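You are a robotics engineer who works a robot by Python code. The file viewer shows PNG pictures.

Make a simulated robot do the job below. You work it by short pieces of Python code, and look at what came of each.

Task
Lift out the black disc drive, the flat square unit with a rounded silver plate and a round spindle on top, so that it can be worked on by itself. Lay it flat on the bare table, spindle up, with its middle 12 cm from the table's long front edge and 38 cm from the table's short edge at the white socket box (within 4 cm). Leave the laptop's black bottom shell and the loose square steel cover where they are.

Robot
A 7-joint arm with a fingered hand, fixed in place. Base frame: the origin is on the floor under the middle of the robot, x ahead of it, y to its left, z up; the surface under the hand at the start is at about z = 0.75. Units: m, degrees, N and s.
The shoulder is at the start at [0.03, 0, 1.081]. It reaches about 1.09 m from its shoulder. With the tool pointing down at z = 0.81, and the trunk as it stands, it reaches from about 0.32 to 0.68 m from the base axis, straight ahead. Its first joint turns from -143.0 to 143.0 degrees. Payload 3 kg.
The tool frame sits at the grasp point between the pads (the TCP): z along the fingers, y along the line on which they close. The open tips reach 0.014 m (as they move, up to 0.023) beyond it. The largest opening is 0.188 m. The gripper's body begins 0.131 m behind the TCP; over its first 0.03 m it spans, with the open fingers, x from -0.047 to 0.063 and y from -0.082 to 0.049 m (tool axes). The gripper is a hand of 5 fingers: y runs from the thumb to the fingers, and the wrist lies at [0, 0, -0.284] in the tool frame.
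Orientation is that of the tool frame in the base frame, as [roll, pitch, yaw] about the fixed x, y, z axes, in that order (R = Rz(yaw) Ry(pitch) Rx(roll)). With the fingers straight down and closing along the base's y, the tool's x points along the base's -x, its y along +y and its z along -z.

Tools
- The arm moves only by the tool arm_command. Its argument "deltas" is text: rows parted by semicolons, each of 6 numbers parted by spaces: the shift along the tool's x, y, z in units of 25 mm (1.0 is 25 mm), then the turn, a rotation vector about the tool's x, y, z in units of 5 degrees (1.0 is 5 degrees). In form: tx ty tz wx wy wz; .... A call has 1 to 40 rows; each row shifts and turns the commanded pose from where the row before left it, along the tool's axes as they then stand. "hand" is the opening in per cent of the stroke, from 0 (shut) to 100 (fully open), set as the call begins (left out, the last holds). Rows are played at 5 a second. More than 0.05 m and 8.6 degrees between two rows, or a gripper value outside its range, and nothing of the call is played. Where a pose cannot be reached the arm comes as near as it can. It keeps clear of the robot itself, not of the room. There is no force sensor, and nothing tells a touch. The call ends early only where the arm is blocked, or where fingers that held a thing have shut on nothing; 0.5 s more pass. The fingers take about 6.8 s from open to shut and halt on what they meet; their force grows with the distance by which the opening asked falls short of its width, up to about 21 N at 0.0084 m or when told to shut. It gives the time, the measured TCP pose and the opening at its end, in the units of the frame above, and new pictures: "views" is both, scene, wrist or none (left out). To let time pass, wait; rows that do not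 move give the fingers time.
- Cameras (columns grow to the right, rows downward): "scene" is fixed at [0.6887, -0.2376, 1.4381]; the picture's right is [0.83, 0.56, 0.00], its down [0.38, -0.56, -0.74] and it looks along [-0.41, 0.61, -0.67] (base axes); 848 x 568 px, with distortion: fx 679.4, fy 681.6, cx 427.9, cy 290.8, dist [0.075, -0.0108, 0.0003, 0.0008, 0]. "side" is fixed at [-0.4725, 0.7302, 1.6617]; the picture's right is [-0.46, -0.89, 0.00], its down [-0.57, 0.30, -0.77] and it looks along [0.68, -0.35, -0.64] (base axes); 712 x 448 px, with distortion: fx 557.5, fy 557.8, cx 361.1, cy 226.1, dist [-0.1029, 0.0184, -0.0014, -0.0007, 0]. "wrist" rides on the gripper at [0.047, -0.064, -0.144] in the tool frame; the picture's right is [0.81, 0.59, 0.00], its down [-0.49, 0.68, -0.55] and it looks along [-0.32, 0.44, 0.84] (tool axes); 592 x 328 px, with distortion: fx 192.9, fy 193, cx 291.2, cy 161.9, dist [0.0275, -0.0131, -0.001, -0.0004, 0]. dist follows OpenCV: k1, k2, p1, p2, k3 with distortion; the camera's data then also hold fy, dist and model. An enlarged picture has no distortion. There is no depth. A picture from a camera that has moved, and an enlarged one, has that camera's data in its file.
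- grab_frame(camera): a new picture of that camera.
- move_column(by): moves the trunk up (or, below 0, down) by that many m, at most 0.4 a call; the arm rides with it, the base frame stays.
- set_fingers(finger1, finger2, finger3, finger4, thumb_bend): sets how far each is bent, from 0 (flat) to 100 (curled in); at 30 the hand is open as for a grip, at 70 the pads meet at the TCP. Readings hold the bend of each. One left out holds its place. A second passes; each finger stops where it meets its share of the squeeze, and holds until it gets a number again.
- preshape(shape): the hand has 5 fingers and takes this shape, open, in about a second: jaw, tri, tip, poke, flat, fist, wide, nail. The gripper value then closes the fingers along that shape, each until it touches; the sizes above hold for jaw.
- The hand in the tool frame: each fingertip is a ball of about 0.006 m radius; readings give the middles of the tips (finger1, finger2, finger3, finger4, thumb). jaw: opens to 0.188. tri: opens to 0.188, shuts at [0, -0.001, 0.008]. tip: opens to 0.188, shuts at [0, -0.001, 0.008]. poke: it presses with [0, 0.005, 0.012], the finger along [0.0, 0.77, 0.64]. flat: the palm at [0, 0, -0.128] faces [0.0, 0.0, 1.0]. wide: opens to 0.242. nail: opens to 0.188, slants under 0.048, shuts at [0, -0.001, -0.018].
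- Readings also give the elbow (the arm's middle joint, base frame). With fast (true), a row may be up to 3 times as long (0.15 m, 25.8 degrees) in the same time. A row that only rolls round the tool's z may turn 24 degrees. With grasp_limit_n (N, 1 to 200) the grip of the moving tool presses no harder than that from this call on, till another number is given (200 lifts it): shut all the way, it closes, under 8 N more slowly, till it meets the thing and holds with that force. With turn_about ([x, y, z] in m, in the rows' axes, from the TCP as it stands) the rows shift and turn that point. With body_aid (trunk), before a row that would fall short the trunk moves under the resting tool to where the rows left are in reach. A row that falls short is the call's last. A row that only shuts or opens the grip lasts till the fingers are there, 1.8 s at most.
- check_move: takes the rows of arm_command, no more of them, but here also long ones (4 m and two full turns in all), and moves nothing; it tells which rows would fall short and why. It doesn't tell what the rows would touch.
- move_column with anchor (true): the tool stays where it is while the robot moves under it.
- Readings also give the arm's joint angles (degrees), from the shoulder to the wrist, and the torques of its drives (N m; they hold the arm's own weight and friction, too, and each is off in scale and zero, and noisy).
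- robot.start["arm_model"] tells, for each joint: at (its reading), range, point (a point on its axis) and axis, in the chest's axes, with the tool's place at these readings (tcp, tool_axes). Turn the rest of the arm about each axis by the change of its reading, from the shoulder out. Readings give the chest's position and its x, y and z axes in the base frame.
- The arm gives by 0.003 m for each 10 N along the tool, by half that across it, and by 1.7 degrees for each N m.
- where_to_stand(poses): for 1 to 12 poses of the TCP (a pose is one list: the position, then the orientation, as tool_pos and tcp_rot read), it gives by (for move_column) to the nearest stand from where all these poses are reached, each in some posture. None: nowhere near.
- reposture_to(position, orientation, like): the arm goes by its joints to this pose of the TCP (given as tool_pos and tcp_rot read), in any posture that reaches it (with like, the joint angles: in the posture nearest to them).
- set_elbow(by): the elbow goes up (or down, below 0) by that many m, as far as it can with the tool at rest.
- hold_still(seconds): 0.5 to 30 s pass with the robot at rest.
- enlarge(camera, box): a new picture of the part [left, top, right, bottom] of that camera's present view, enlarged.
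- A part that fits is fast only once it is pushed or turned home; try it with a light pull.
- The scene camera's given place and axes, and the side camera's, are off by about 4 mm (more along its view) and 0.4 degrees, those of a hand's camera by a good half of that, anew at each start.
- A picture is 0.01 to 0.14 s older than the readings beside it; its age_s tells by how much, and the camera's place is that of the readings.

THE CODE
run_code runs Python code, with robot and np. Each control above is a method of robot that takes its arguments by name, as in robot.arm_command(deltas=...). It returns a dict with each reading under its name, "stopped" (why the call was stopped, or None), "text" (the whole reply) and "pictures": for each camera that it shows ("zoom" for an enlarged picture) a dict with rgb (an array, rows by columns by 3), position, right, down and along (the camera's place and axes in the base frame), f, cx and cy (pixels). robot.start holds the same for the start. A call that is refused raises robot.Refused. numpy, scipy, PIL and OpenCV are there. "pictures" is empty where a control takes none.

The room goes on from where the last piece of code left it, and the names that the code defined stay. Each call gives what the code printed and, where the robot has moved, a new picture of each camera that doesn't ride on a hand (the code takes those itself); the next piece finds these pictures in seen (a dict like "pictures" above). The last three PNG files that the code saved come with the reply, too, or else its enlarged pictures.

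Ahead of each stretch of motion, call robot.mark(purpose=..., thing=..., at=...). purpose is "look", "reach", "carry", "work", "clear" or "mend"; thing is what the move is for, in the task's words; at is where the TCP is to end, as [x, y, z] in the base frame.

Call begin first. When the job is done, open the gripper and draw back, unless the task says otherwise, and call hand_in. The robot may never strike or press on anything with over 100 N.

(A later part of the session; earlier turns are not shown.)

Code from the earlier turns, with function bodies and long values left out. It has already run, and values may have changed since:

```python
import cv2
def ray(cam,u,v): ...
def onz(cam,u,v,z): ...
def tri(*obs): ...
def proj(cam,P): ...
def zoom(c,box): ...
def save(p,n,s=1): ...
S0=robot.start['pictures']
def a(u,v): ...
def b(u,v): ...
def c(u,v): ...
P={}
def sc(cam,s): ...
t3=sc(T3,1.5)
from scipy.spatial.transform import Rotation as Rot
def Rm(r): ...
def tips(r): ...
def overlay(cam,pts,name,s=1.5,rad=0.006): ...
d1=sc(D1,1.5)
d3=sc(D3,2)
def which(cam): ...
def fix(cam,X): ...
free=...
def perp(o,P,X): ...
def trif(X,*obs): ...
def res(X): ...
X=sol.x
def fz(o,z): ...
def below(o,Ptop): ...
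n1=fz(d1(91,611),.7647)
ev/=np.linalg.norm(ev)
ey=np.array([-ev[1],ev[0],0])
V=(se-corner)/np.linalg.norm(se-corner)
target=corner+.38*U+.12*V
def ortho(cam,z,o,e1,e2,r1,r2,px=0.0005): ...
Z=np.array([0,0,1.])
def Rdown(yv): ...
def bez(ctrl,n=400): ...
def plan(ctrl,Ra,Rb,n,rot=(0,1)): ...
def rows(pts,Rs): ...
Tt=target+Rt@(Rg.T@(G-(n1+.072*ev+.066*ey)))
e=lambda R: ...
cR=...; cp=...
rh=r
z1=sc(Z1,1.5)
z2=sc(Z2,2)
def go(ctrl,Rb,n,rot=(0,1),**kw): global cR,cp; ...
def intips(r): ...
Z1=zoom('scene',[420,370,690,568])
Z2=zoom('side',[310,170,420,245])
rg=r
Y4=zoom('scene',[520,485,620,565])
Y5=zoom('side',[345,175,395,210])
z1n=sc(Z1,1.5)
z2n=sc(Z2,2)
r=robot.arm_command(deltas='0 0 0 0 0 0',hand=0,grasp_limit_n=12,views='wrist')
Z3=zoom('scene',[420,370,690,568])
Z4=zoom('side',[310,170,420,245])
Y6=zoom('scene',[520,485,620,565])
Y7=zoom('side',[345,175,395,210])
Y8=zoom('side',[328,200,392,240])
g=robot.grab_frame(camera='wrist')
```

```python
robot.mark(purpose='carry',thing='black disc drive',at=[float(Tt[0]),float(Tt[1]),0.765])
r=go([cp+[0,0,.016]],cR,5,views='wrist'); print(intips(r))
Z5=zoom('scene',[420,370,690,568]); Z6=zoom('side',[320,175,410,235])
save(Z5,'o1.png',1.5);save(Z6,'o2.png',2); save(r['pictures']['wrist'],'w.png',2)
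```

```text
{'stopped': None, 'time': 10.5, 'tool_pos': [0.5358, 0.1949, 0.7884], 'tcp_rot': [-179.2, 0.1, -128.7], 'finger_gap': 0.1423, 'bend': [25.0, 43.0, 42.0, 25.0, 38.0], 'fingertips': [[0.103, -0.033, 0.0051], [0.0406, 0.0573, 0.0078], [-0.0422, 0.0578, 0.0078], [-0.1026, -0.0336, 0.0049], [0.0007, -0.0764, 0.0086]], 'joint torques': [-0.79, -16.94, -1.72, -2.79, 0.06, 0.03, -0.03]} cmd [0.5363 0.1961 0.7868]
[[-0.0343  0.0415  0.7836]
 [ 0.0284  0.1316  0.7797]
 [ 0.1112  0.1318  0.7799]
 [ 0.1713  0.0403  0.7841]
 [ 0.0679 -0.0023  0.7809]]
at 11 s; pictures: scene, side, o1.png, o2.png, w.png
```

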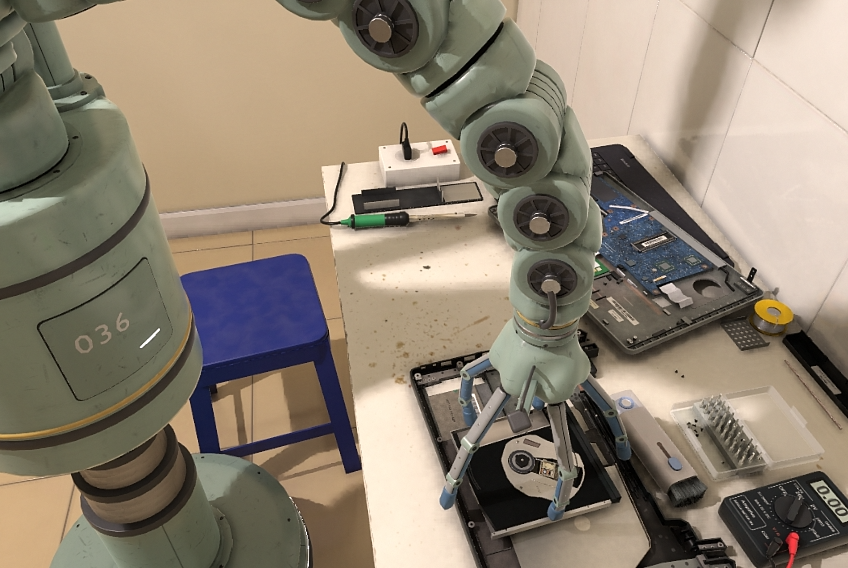

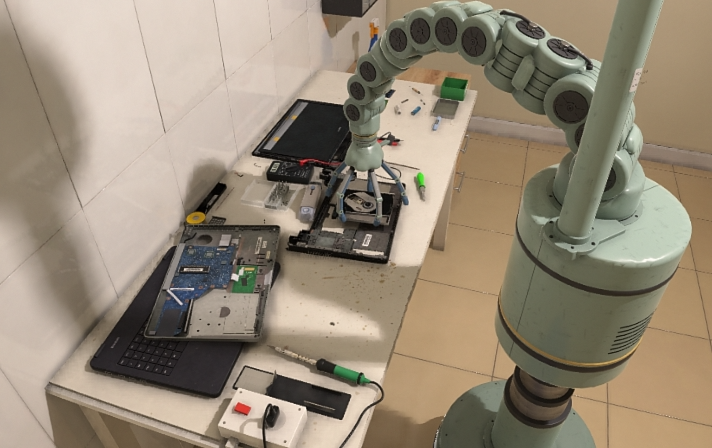

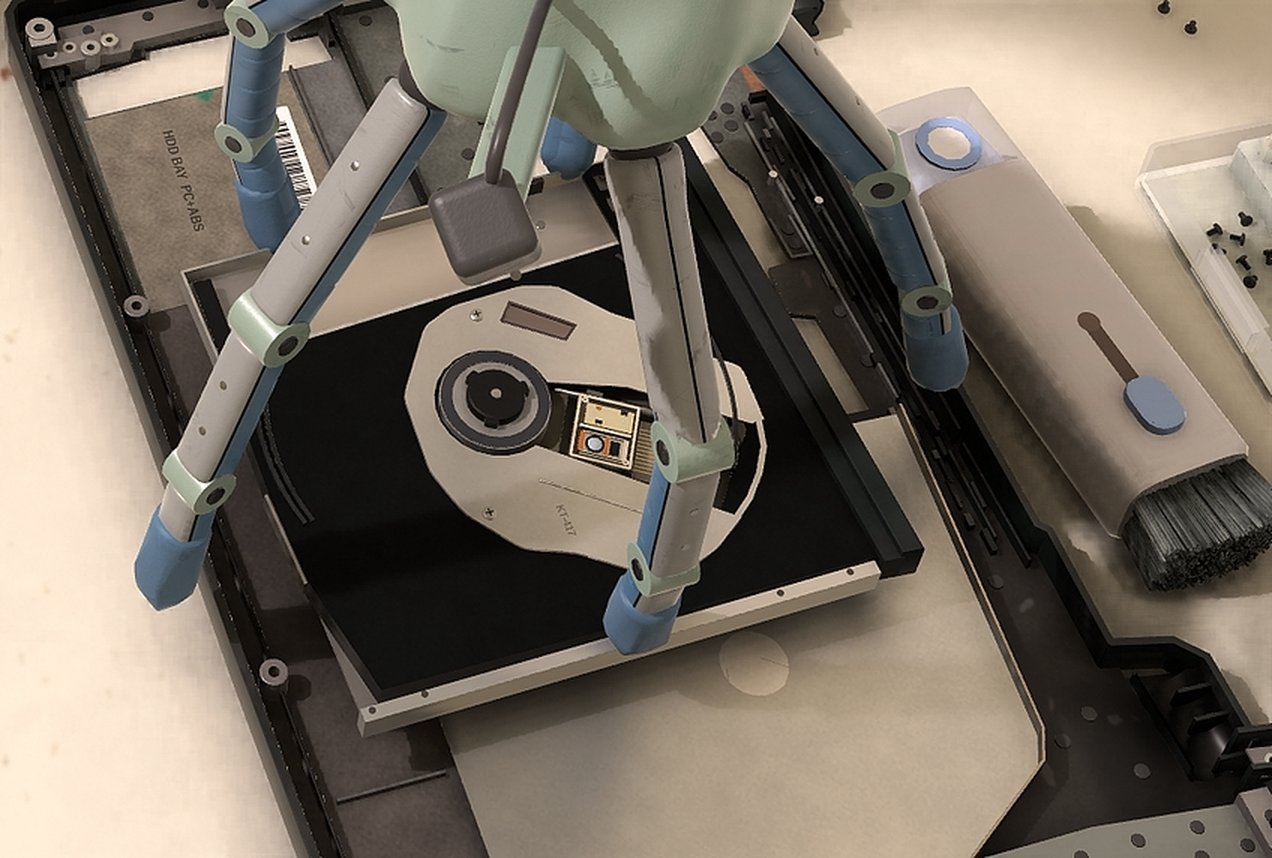

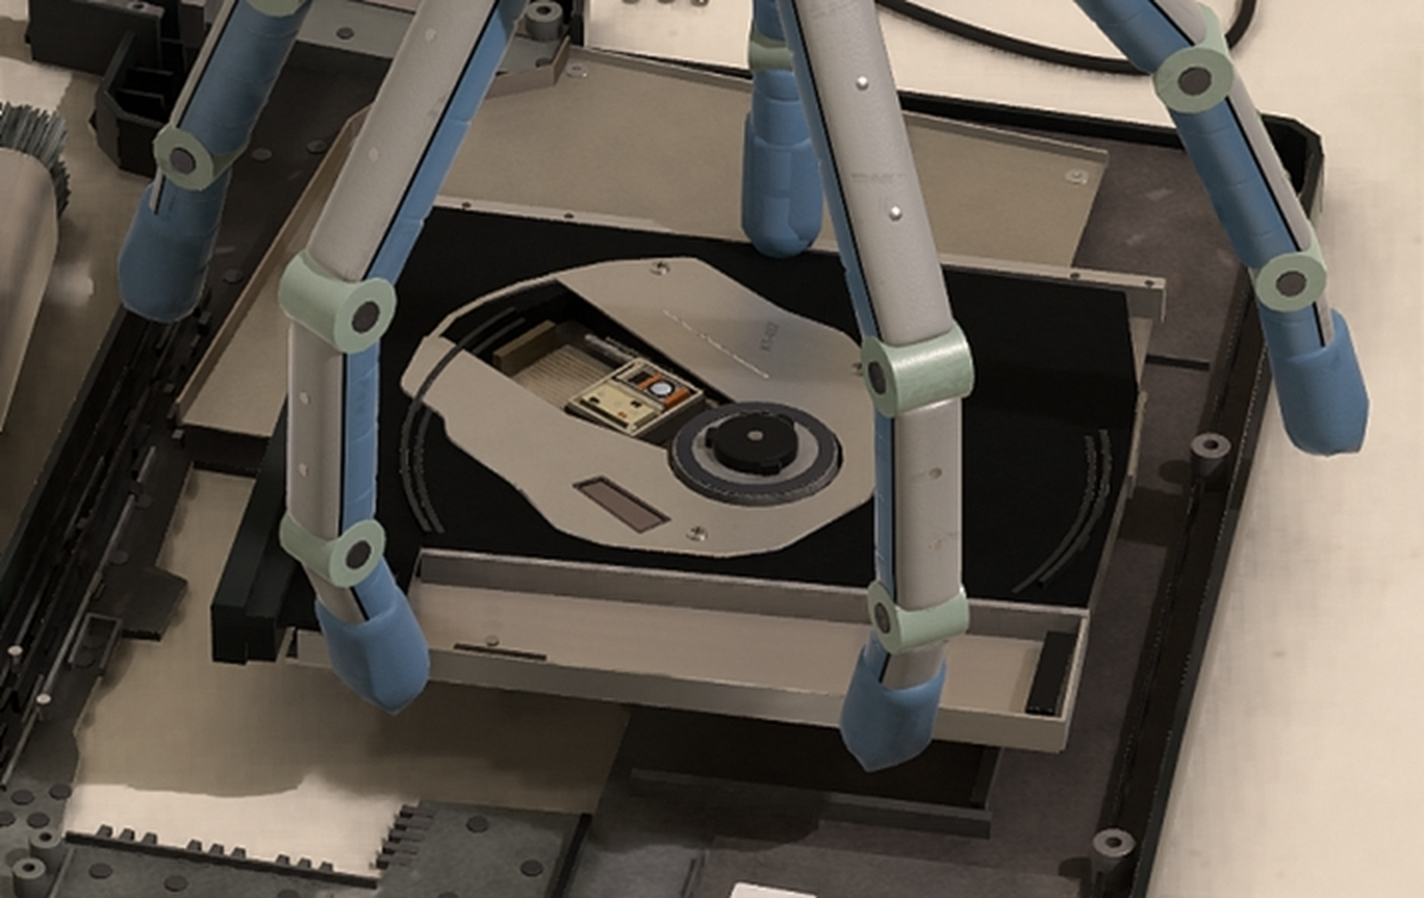

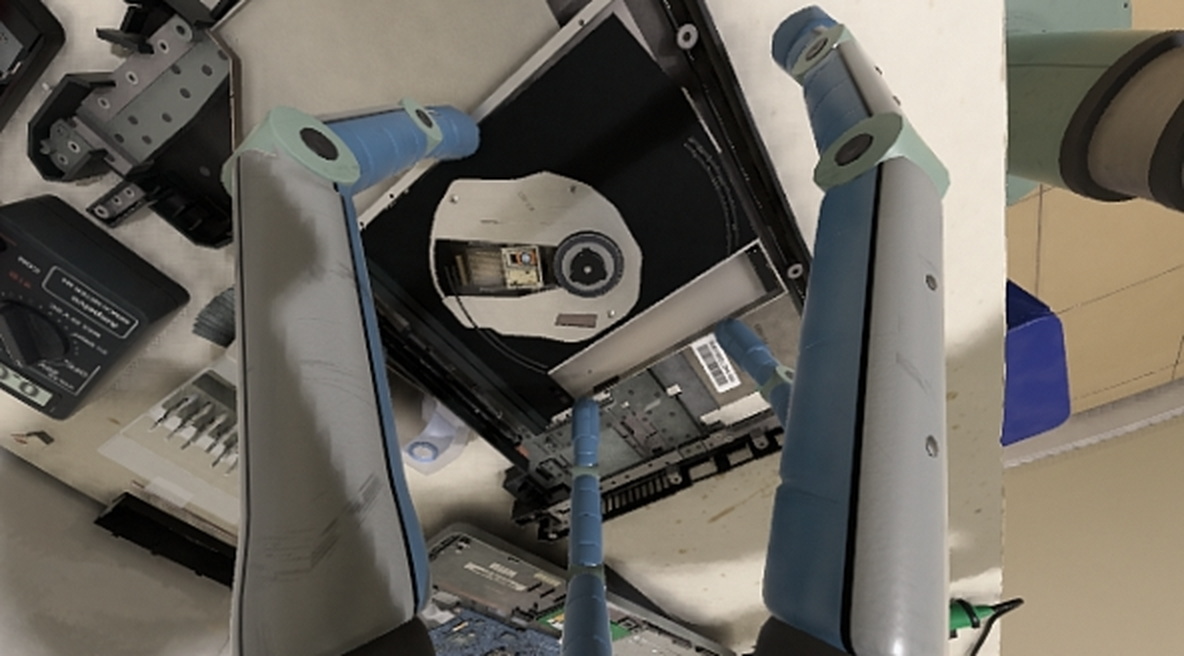

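```python
z5=sc(Z5,1.5);z6=sc(Z6,2)
def loc(p): return np.array([(p-n1)@ev,(p-n1)@ey,p[2]])
for n,o in {'spindle':(z5(496,393),z6(755,435)),'hole1':(z5(372,710),z6(1148,283)),'hole2':(z5(425,694),z6(1075,275)),'hole3':(z5(780,593),z6(569,215)),'hole4':(z5(850,571),z6(466,204)),'far_back':(z5(181,271),z6(1066,721)),'screw1':(z5(476,315),z6(697,533)),'dot':(z5(539,227),z6(492,640))}.items():
    print(n,loc(trif(X,*o)))
print('before',[loc(trif(X,*o)) for o in free[:8]])
```

```text
spindle [0.0619 0.0651 0.7844]
hole1 [ 0.0026 -0.0021  0.7765]
hole2 [ 0.0159 -0.0021  0.7765]
hole3 [ 0.1085 -0.003   0.7766]
hole4 [ 0.1275 -0.0028  0.7767]
far_back [-0.0018  0.1269  0.7801]
screw1 [0.0674 0.0903 0.7815]
dot [0.0977 0.1164 0.7739]
before [array([0.0624, 0.0698, 0.7702]), array([0.0679, 0.0947, 0.7664]), array([0.0486, 0.0409, 0.7664]), array([0.0891, 0.0167, 0.7664]), array([0.0027, 0.0024, 0.7648]), array([0.016 , 0.0025, 0.7648]), array([0.1086, 0.0012, 0.7647]), array([0.1276, 0.0013, 0.7647])]
at 11 s; pictures: none, as the robot has not moved
```

```python
Y6=zoom('scene',[520,480,620,560]); Y7=zoom('side',[345,175,395,210]); Z7=zoom('scene',[420,370,690,568])
overlay(fix(Y6,X),tips(r)[[4]],'o1.png');overlay(fix(Y7,X),tips(r)[[4]],'o2.png',2);save(Z7,'o3.png',1.5)
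```

```text
o1.png [454.4 370.7] 62.2
o2.png [716.7 382.8] 57.2
at 11 s; pictures: o1.png, o2.png, o3.png
```

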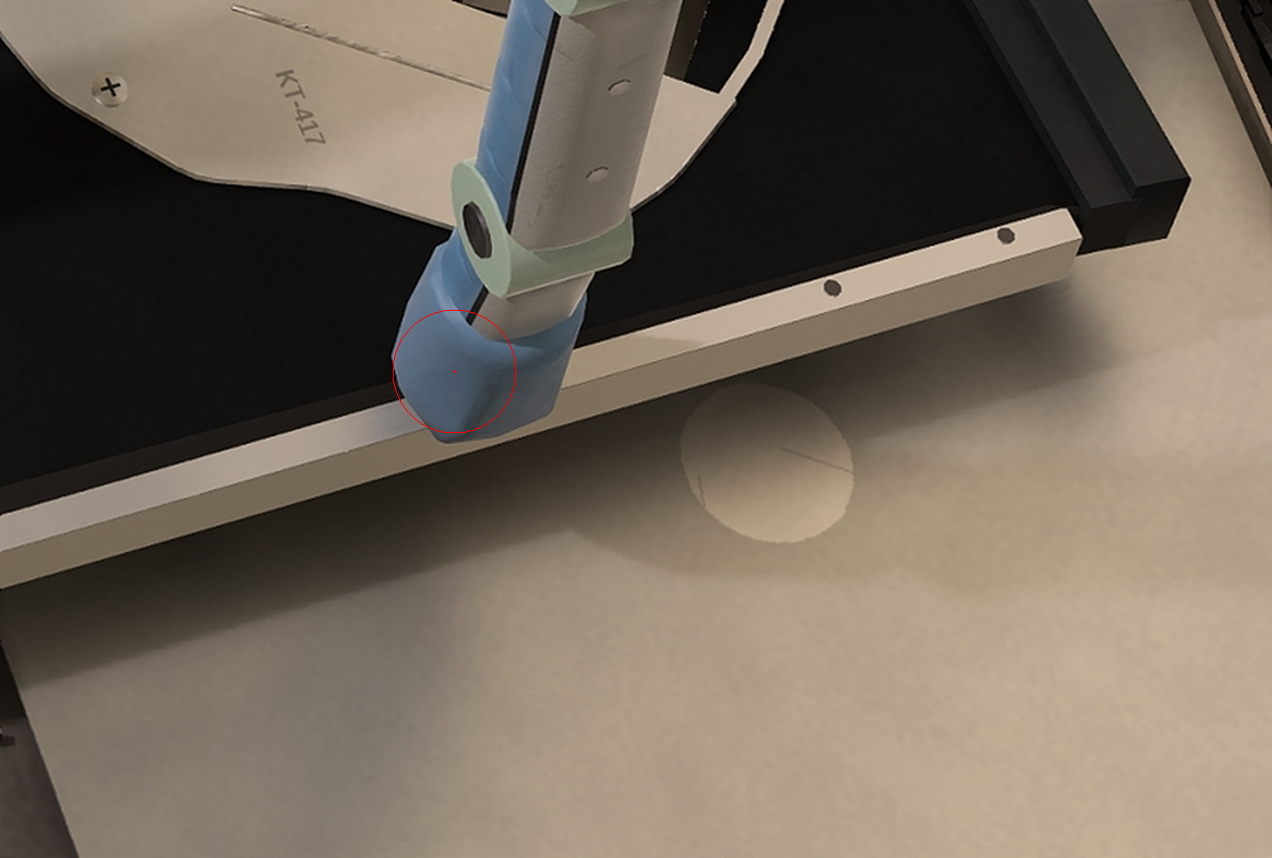

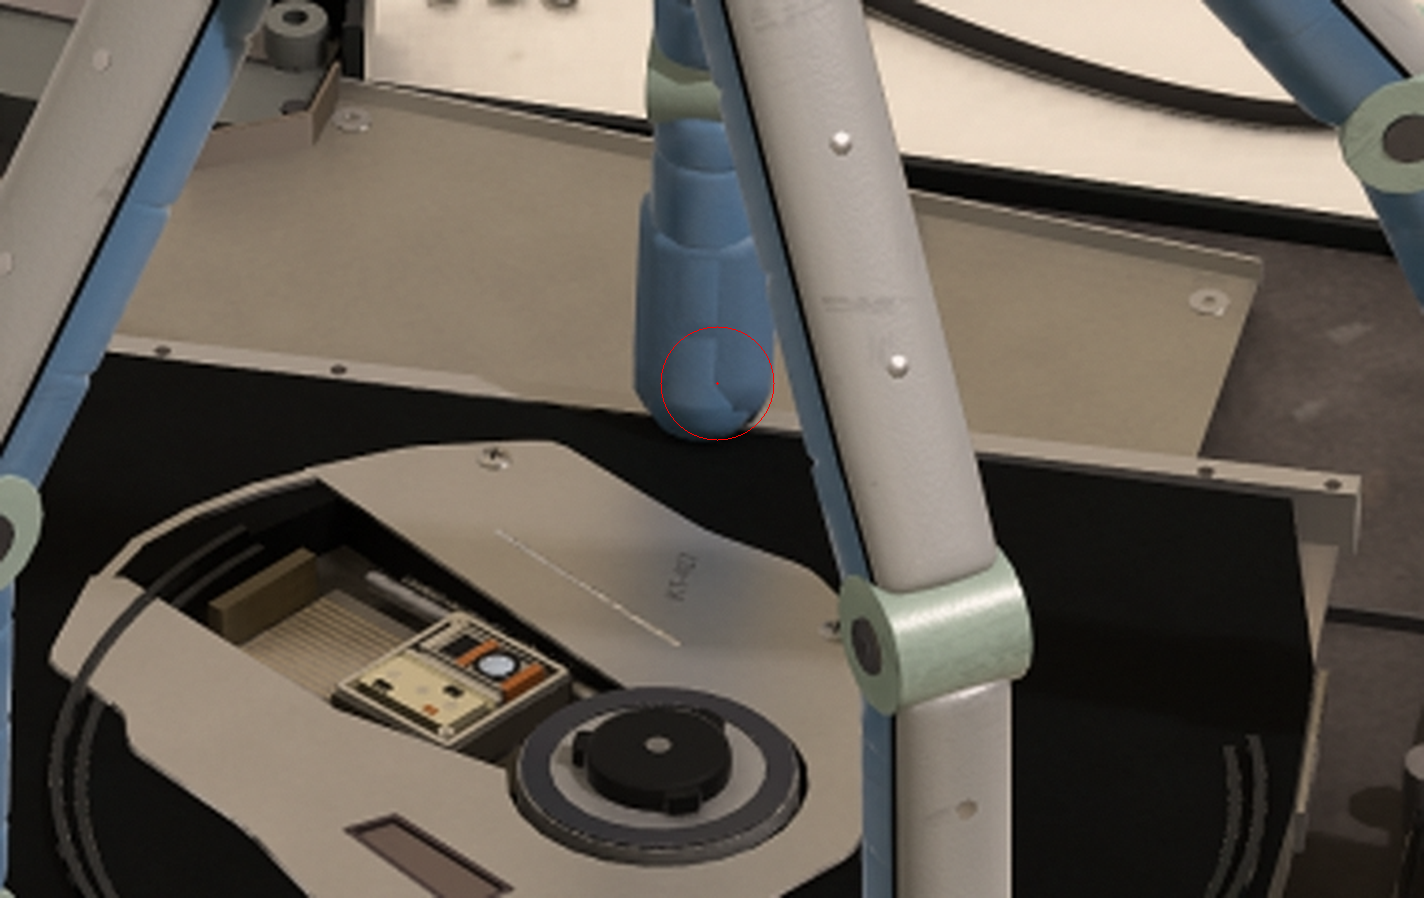

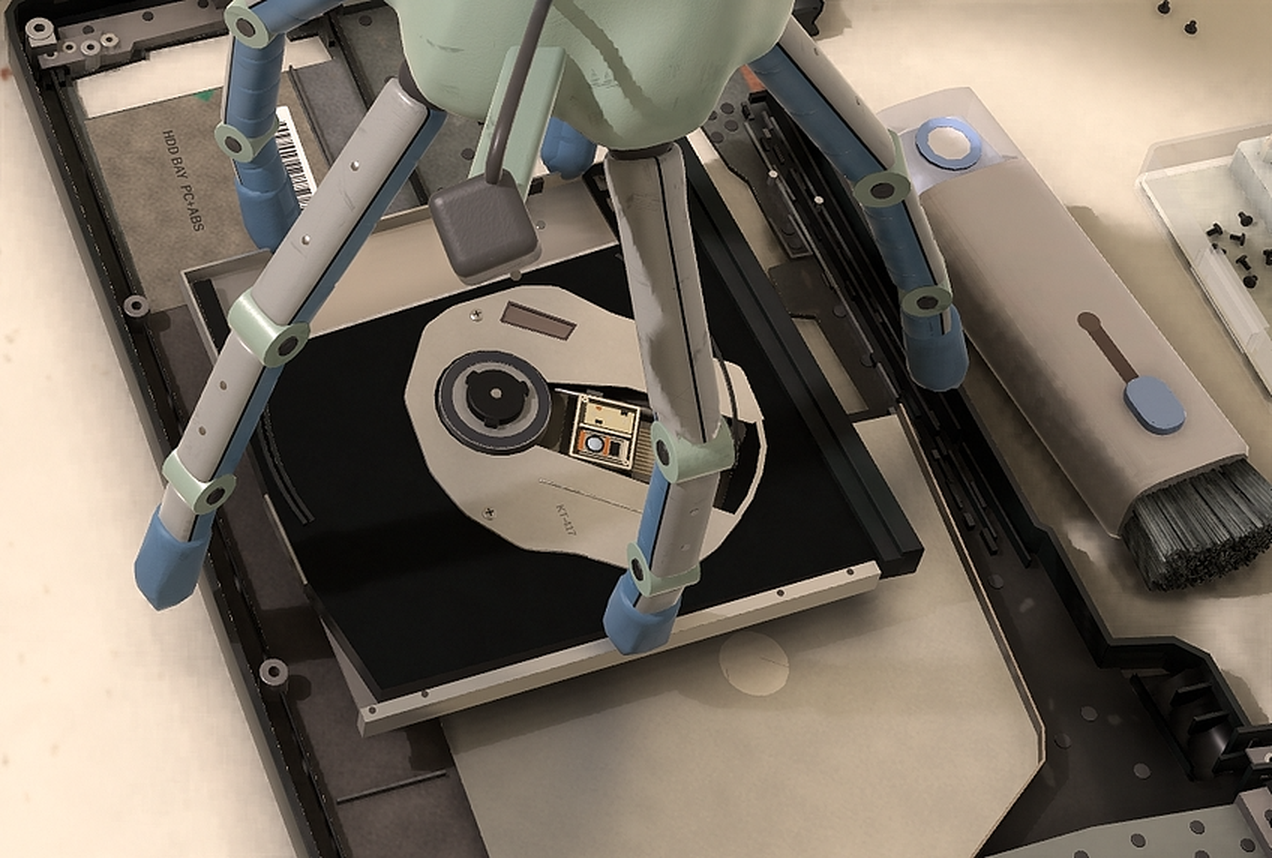

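```python
y6=sc(Y6,1.5);y7=sc(Y7,2)
for s in [(455,371),(468,368),(475,375)]:
    print('ball',loc(trif(X,y6(*s),y7(706,383))), tri((fix(Y6,X),)+y6(*s)[1:],(fix(Y7,X),)+y7(706,383)[1:])[1])
print('dist joint',loc(trif(X,y6(540,222),y7(702,92))))
print('hole3',loc(trif(X,y6(833,287),y7(338,370))))
print('rail outer edge',loc(fz(y6(380,442),.7765)),'inner',loc(fz(y6(380,404),.7766)))
print('black tray corner (start)',loc(trif(X,d1(122,545),b(1305,381))))
y4=sc(Y4,1.5);y5=sc(Y5,2)
print('ball before closing',loc(trif(X,y4(497,508),y5(722,443))),'joint',loc(trif(X,y4(545,325),y5(720,182))))
print('cover pts',loc(trif(X,a(1073,383),b(55,470))), loc(trif(X,a(1256,785),b(276,88))))
Wz=zoom('wrist',[190,30,290,100]); save(Wz,'o1.png',2)
```

```text
ball [ 0.0685 -0.0021  0.7805] [0.0004, 0.0004]
ball [ 0.0692 -0.0023  0.7806] [0.0002, 0.0002]
ball [ 0.0694 -0.003   0.7802] [0.0004, 0.0004]
dist joint [ 0.0702 -0.0067  0.8142]
hole3 [ 0.1086 -0.0029  0.7765]
rail outer edge [ 0.0594 -0.0049  0.7765] inner [ 0.061  -0.0013  0.7766]
black tray corner (start) [0.0064 0.0066 0.765 ]
ball before closing [ 0.0692 -0.014   0.7643] joint [ 0.0695 -0.0137  0.7982]
cover pts [0.1697 0.0459 0.7564] [ 0.1592 -0.044   0.7576]
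at 11 s; pictures: o1.png
```

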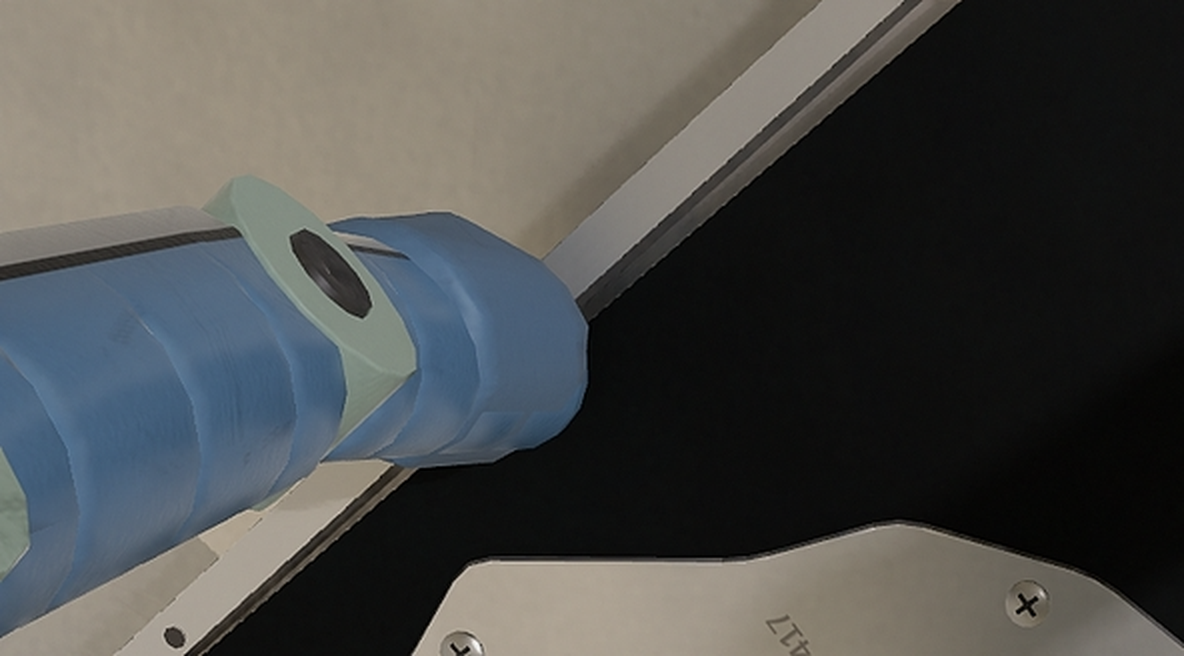

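```python
rl=r
r=robot.hold_still(seconds=1.5); print(r['text'])
Y6b=zoom('scene',[520,480,620,560]); Y7b=zoom('side',[345,175,395,210]); Z6b=zoom('side',[320,175,410,235])
def shift(I,J,u,v,s,h=25,m=25):
    u=int(u/s);v=int(v/s)
    g=lambda x:cv2.cvtColor(x['rgb'],cv2.COLOR_RGB2GRAY).astype(np.float32)
    t=g(I)[v-h:v+h,u-h:u+h]; S=g(J)[v-h-m:v+h+m,u-h-m:u+h+m]
    M=cv2.matchTemplate(S,t,cv2.TM_CCOEFF_NORMED); j,i=np.unravel_index(M.argmax(),M.shape)
    f=lambda a,b,c:0.5*(a-c)/(a-2*b+c)
    try: return np.round([i-m+f(*M[j,i-1:i+2]),j-m+f(*M[j-1:j+2,i])],2),round(float(M.max()),2)
    except Exception: return None
print('scene (6.9 px/mm): hole',shift(Y6,Y6b,833,287,1.5),'thumb',shift(Y6,Y6b,476,230,1.5),'tip',shift(Y6,Y6b,545,405,1.5,h=12))
print('side (4.7 px/mm): hole3',shift(Y7,Y7b,338,370,2),'hole1',shift(Y7,Y7b,1300,483,2),'spindle',shift(Y7,Y7b,657,744,2),'thumb',shift(Y7,Y7b,660,200,2))
save(Y6b,'o1.png',1.5);save(Z6b,'o2.png',2)
```

```text
time: 12.0
tool_pos: [0.5357, 0.195, 0.7883]
tcp_rot: [-179.2, 0.1, -128.7]
finger_gap: 0.1423
shape: tri
bend: [25.0, 43.0, 42.0, 25.0, 38.0]
fingertips: [[0.103, -0.033, 0.0051], [0.0406, 0.0573, 0.0078], [-0.0422, 0.0578, 0.0078], [-0.1026, -0.0336, 0.0049], [0.0007, -0.0764, 0.0086]]
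joint angles: [-30.3, 24.4, 7.3, 15.7, -7.1, 14.4, -119.9]
joint torques: [-0.72, -17.17, -1.72, -2.61, -0.04, 0.0, 0.03]
elbow: [0.4133, 0.1546, 1.2668]
trunk travel left (down, up): [-0.189, 0.301]
chest position: [-0.0002, 0.0007, 1.1656]
chest axes: [[1.0, 0.0, -0.0001], [0.0, 1.0, 0.0], [0.0001, 0.0, 1.0]]
scene (6.9 px/mm): hole (array([-0.88, -0.2 ]), 0.99) thumb (array([-0.07, -0.18]), 0.99) tip (array([-0.23, -0.29]), 0.99)
side (4.7 px/mm): hole3 (array([0.12, 0.76]), 1.0) hole1 (array([-0.62,  1.25]), 0.99) spindle (array([-0.14,  0.39]), 0.96) thumb (array([-0.41,  0.82]), 0.99)
at 12 s; pictures: scene, side, o1.png, o2.png
```

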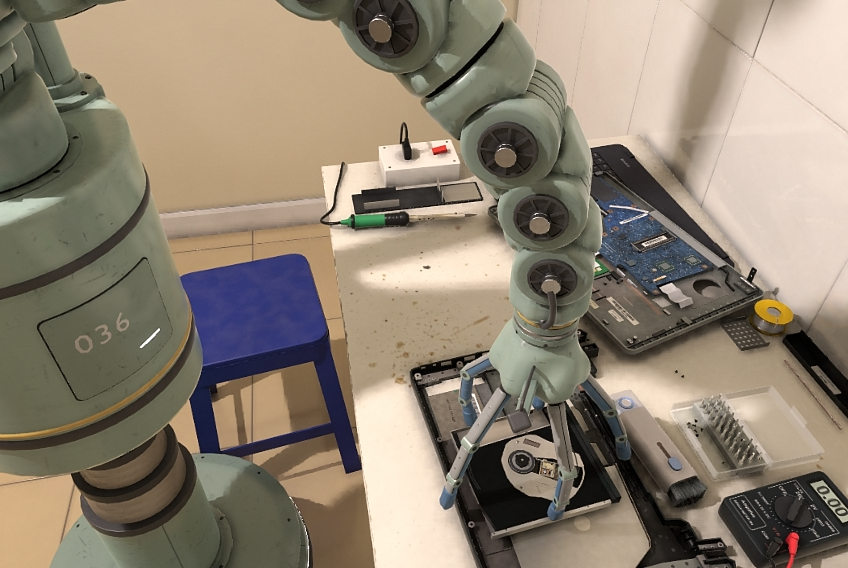

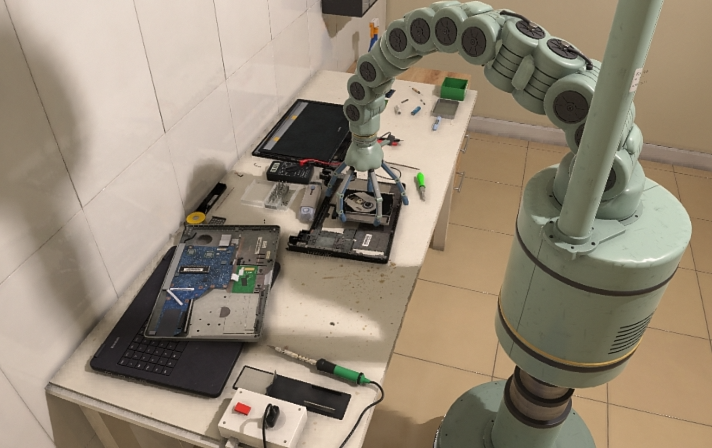

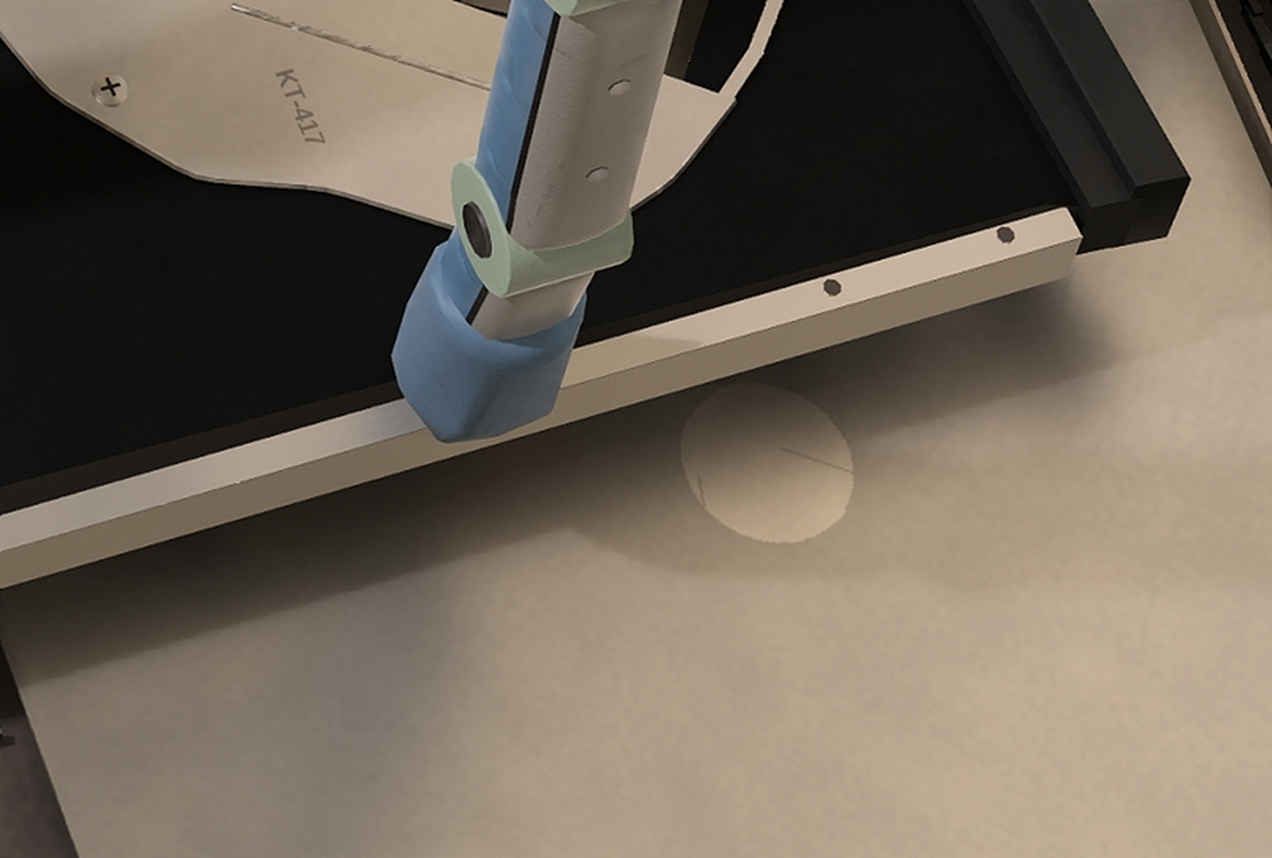

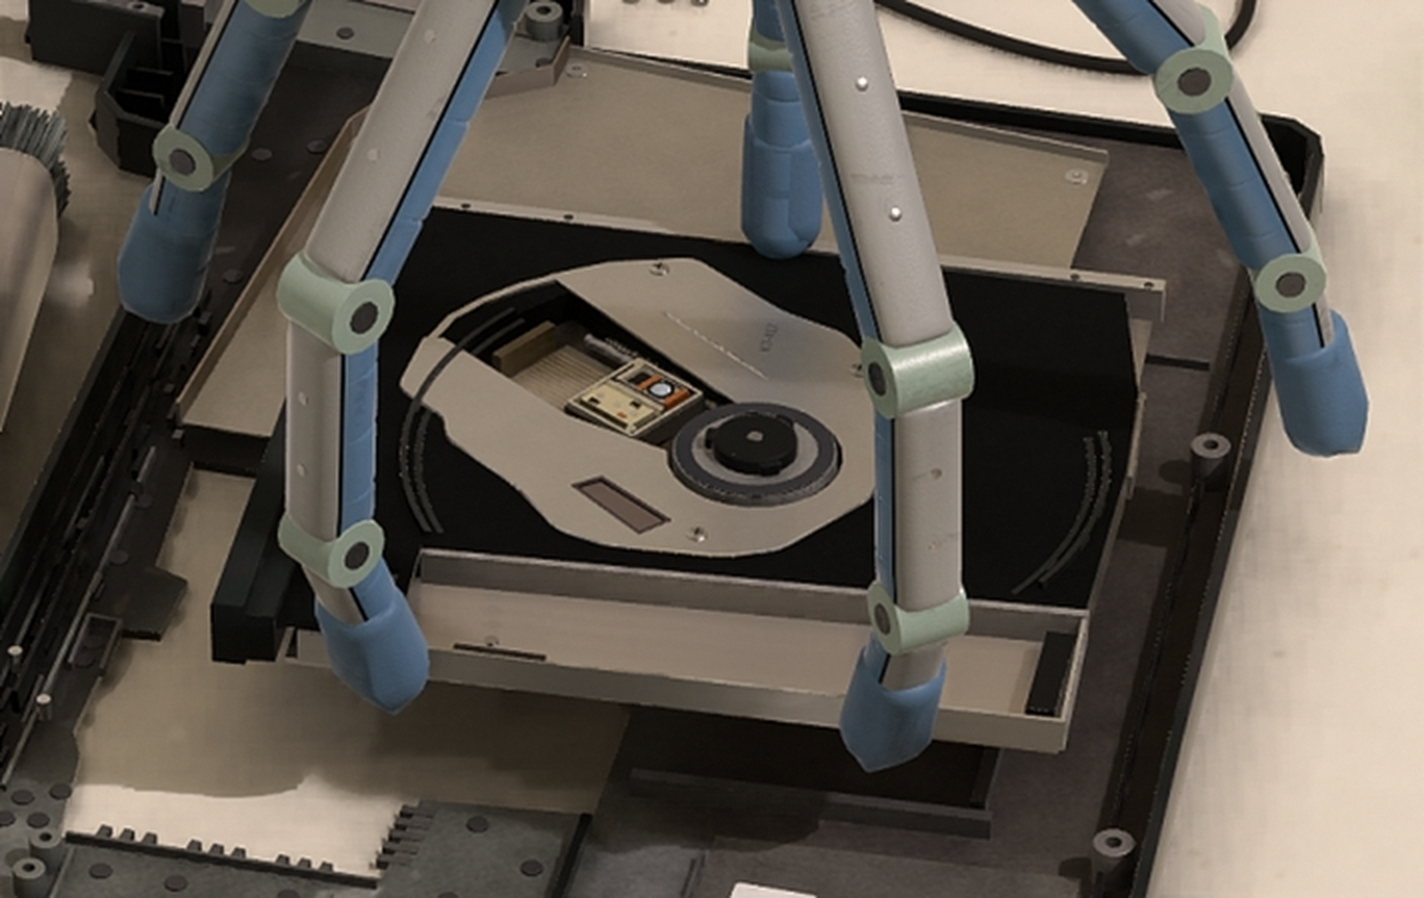

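```python
print('shell heights',[loc(trif(X,*o)) for o in [(t3(499,664),d3(1009,518)),(t3(677,612),d3(768,486)),(t3(863,569),d3(519,451)),(t3(1075,513),d3(228,411)),(t3(1181,483),d3(76,396))]])
old=np.array([trif(X,*free[i]) for i in (0,4,5,6,7,1)]+[P['far_back_top']])
new=np.array([trif(X,*o) for o in [(z5(496,393),z6(755,435)),(z5(372,710),z6(1148,283)),(z5(425,694),z6(1075,275)),(z5(780,593),z6(569,215)),(z5(850,571),z6(466,204)),(z5(476,315),z6(697,533)),(z5(181,271),z6(1066,721))]])
def rigid(A_,B_):
    R,_=Rot.align_vectors(B_-B_.mean(0),A_-A_.mean(0)); R=R.as_matrix(); t=B_.mean(0)-R@A_.mean(0); return R,t,np.abs(A_@R.T+t-B_).max()
Rd,td,er=rigid(old,new); print(np.degrees(Rot.from_matrix(Rd).as_rotvec())@np.stack([ev,ey,Z],1),er)
c0=n1+.072*ev+.066*ey; c0[2]=.7569   # middle of the drive's underside at the start
cnow=Rd@c0+td
yaw=np.arctan2(V[1],V[0])-np.arctan2(ev[1],ev[0])
Rfin=Rot.from_euler('z',yaw).as_matrix()
dR=Rfin@Rd.T
Rp=dR@cR; Pp=target+dR@(cp-cnow)
print(cnow,Pp,e(Rp))
top=cp[2]+.042
ctrl=[np.r_[cp[:2],top],np.r_[cp[:2]*.8+Pp[:2]*.2,top],np.r_[Pp[:2],top],np.r_[Pp[:2],top],Pp+[0,0,.006]]
pts,Rs=plan([cp]+ctrl,cR,Rp,30,rot=(.05,.85))
print(np.c_[pts,(pts-cp)@ey])
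print(robot.check_move(deltas=rows(pts,Rs)+'; 0 0 .3 0 0 0')['text'])
```

```text
shell heights [array([-0.0094,  0.2327,  0.7626]), array([0.0485, 0.2348, 0.7648]), array([0.1096, 0.2343, 0.7652]), array([0.1819, 0.2352, 0.7671]), array([0.2197, 0.2371, 0.7673])]
[ 2.0094 -0.1234  0.1673] 0.0001719783116464757
[0.5473 0.1895 0.771 ] [0.2674 0.3751 0.7658] [np.float64(-177.24041408585745), np.float64(-0.12047949138431552), np.float64(-134.98585521697171)]
[[0.5363 0.1961 0.7868 0.    ]
 [0.5363 0.1961 0.7878 0.    ]
 [0.5361 0.1962 0.7908 0.0003]
 [0.535  0.1969 0.7956 0.0015]
 [0.5321 0.1989 0.8015 0.005 ]
 [0.5265 0.2026 0.8071 0.0117]
 [0.5186 0.2078 0.8117 0.0211]
 [0.509  0.2143 0.8152 0.0327]
 [0.4979 0.2217 0.8181 0.046 ]
 [0.4855 0.2299 0.8203 0.0608]
 [0.4721 0.2388 0.822  0.0768]
 [0.4579 0.2483 0.8234 0.0939]
 [0.4429 0.2582 0.8244 0.1118]
 [0.4274 0.2686 0.8251 0.1303]
 [0.4115 0.2791 0.8256 0.1493]
 [0.3955 0.2898 0.8257 0.1685]
 [0.3795 0.3005 0.8256 0.1877]
 [0.3636 0.311  0.8252 0.2067]
 [0.3481 0.3214 0.8245 0.2252]
 [0.3331 0.3313 0.8233 0.2432]
 [0.3189 0.3408 0.8217 0.2602]
 [0.3056 0.3497 0.8194 0.2762]
 [0.2934 0.3578 0.8162 0.2908]
 [0.2827 0.3649 0.8116 0.3035]
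 [0.2743 0.3705 0.8049 0.3135]
 [0.2696 0.3736 0.7962 0.3192]
 [0.2679 0.3748 0.7877 0.3213]
 [0.2675 0.375  0.7808 0.3218]
 [0.2674 0.3751 0.7758 0.3219]
 [0.2674 0.3751 0.7728 0.3219]
 [0.2674 0.3751 0.7718 0.3219]]
every row is in reach
fingertips at the last pose, as now bent (base frame): [[0.217, 0.277, 0.761], [0.198, 0.385, 0.753], [0.256, 0.444, 0.753], [0.363, 0.423, 0.76], [0.321, 0.32, 0.76]]
at 12 s; pictures: scene, side
```

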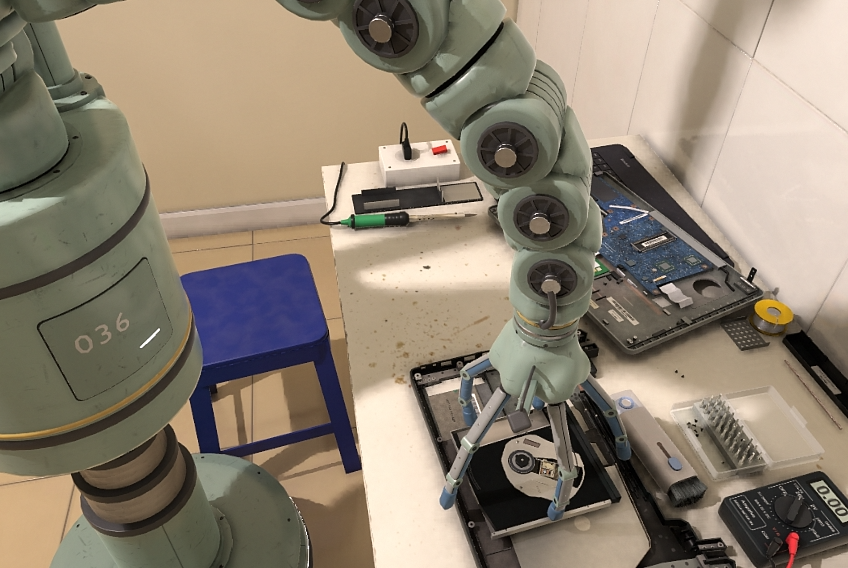

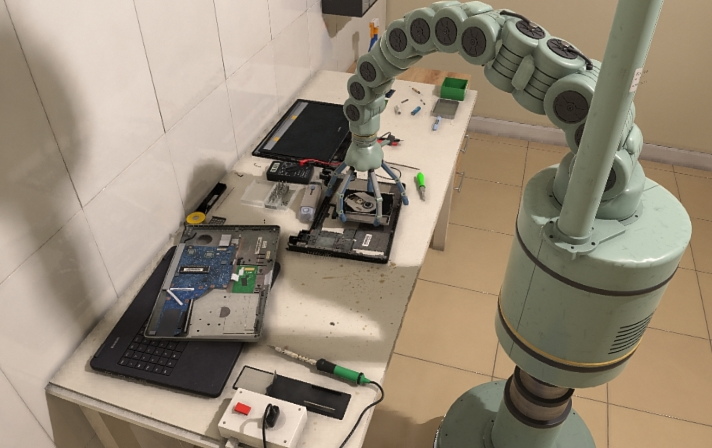

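```python
robot.mark(purpose='carry',thing='black disc drive',at=[float(x) for x in Pp])
r=go(ctrl,Rp,30,rot=(.05,.85),views='wrist'); print(tips(r))
uv=proj(S0['scene'],target)[0]; uv2=proj(S0['side'],target)[0]
bx=[int(uv[0]-95),int(uv[1]-70),int(uv[0]+85),int(uv[1]+52)]; bx2=[int(uv2[0]-62),int(uv2[1]-42),int(uv2[0]+62),int(uv2[1]+42)]
Z8=zoom('scene',bx); Z9=zoom('side',bx2)
save(Z8,'o1.png',1.5);save(Z9,'o2.png',2); save(r['pictures']['wrist'],'w.png',2)
```

```text
{'stopped': None, 'time': 18.6, 'tool_pos': [0.2671, 0.3744, 0.7714], 'tcp_rot': [-177.5, -0.3, -135.2], 'finger_gap': 0.1423, 'bend': [25.0, 43.0, 42.0, 25.0, 38.0], 'fingertips': [[0.103, -0.033, 0.0051], [0.0412, 0.058, 0.008], [-0.0422, 0.0578, 0.0078], [-0.1026, -0.0336, 0.0049], [0.0007, -0.0764, 0.0086]], 'joint torques': [-0.69, -15.11, -0.54, -1.29, -0.03, 0.08, -0.01]} cmd [0.2674 0.3751 0.7718]
[[0.2174 0.2783 0.7683]
 [0.1972 0.3862 0.7611]
 [0.2566 0.4448 0.7609]
 [0.3637 0.4227 0.7674]
 [0.3206 0.3195 0.7661]]
at 19 s; pictures: scene, side, o1.png, o2.png, w.png
```

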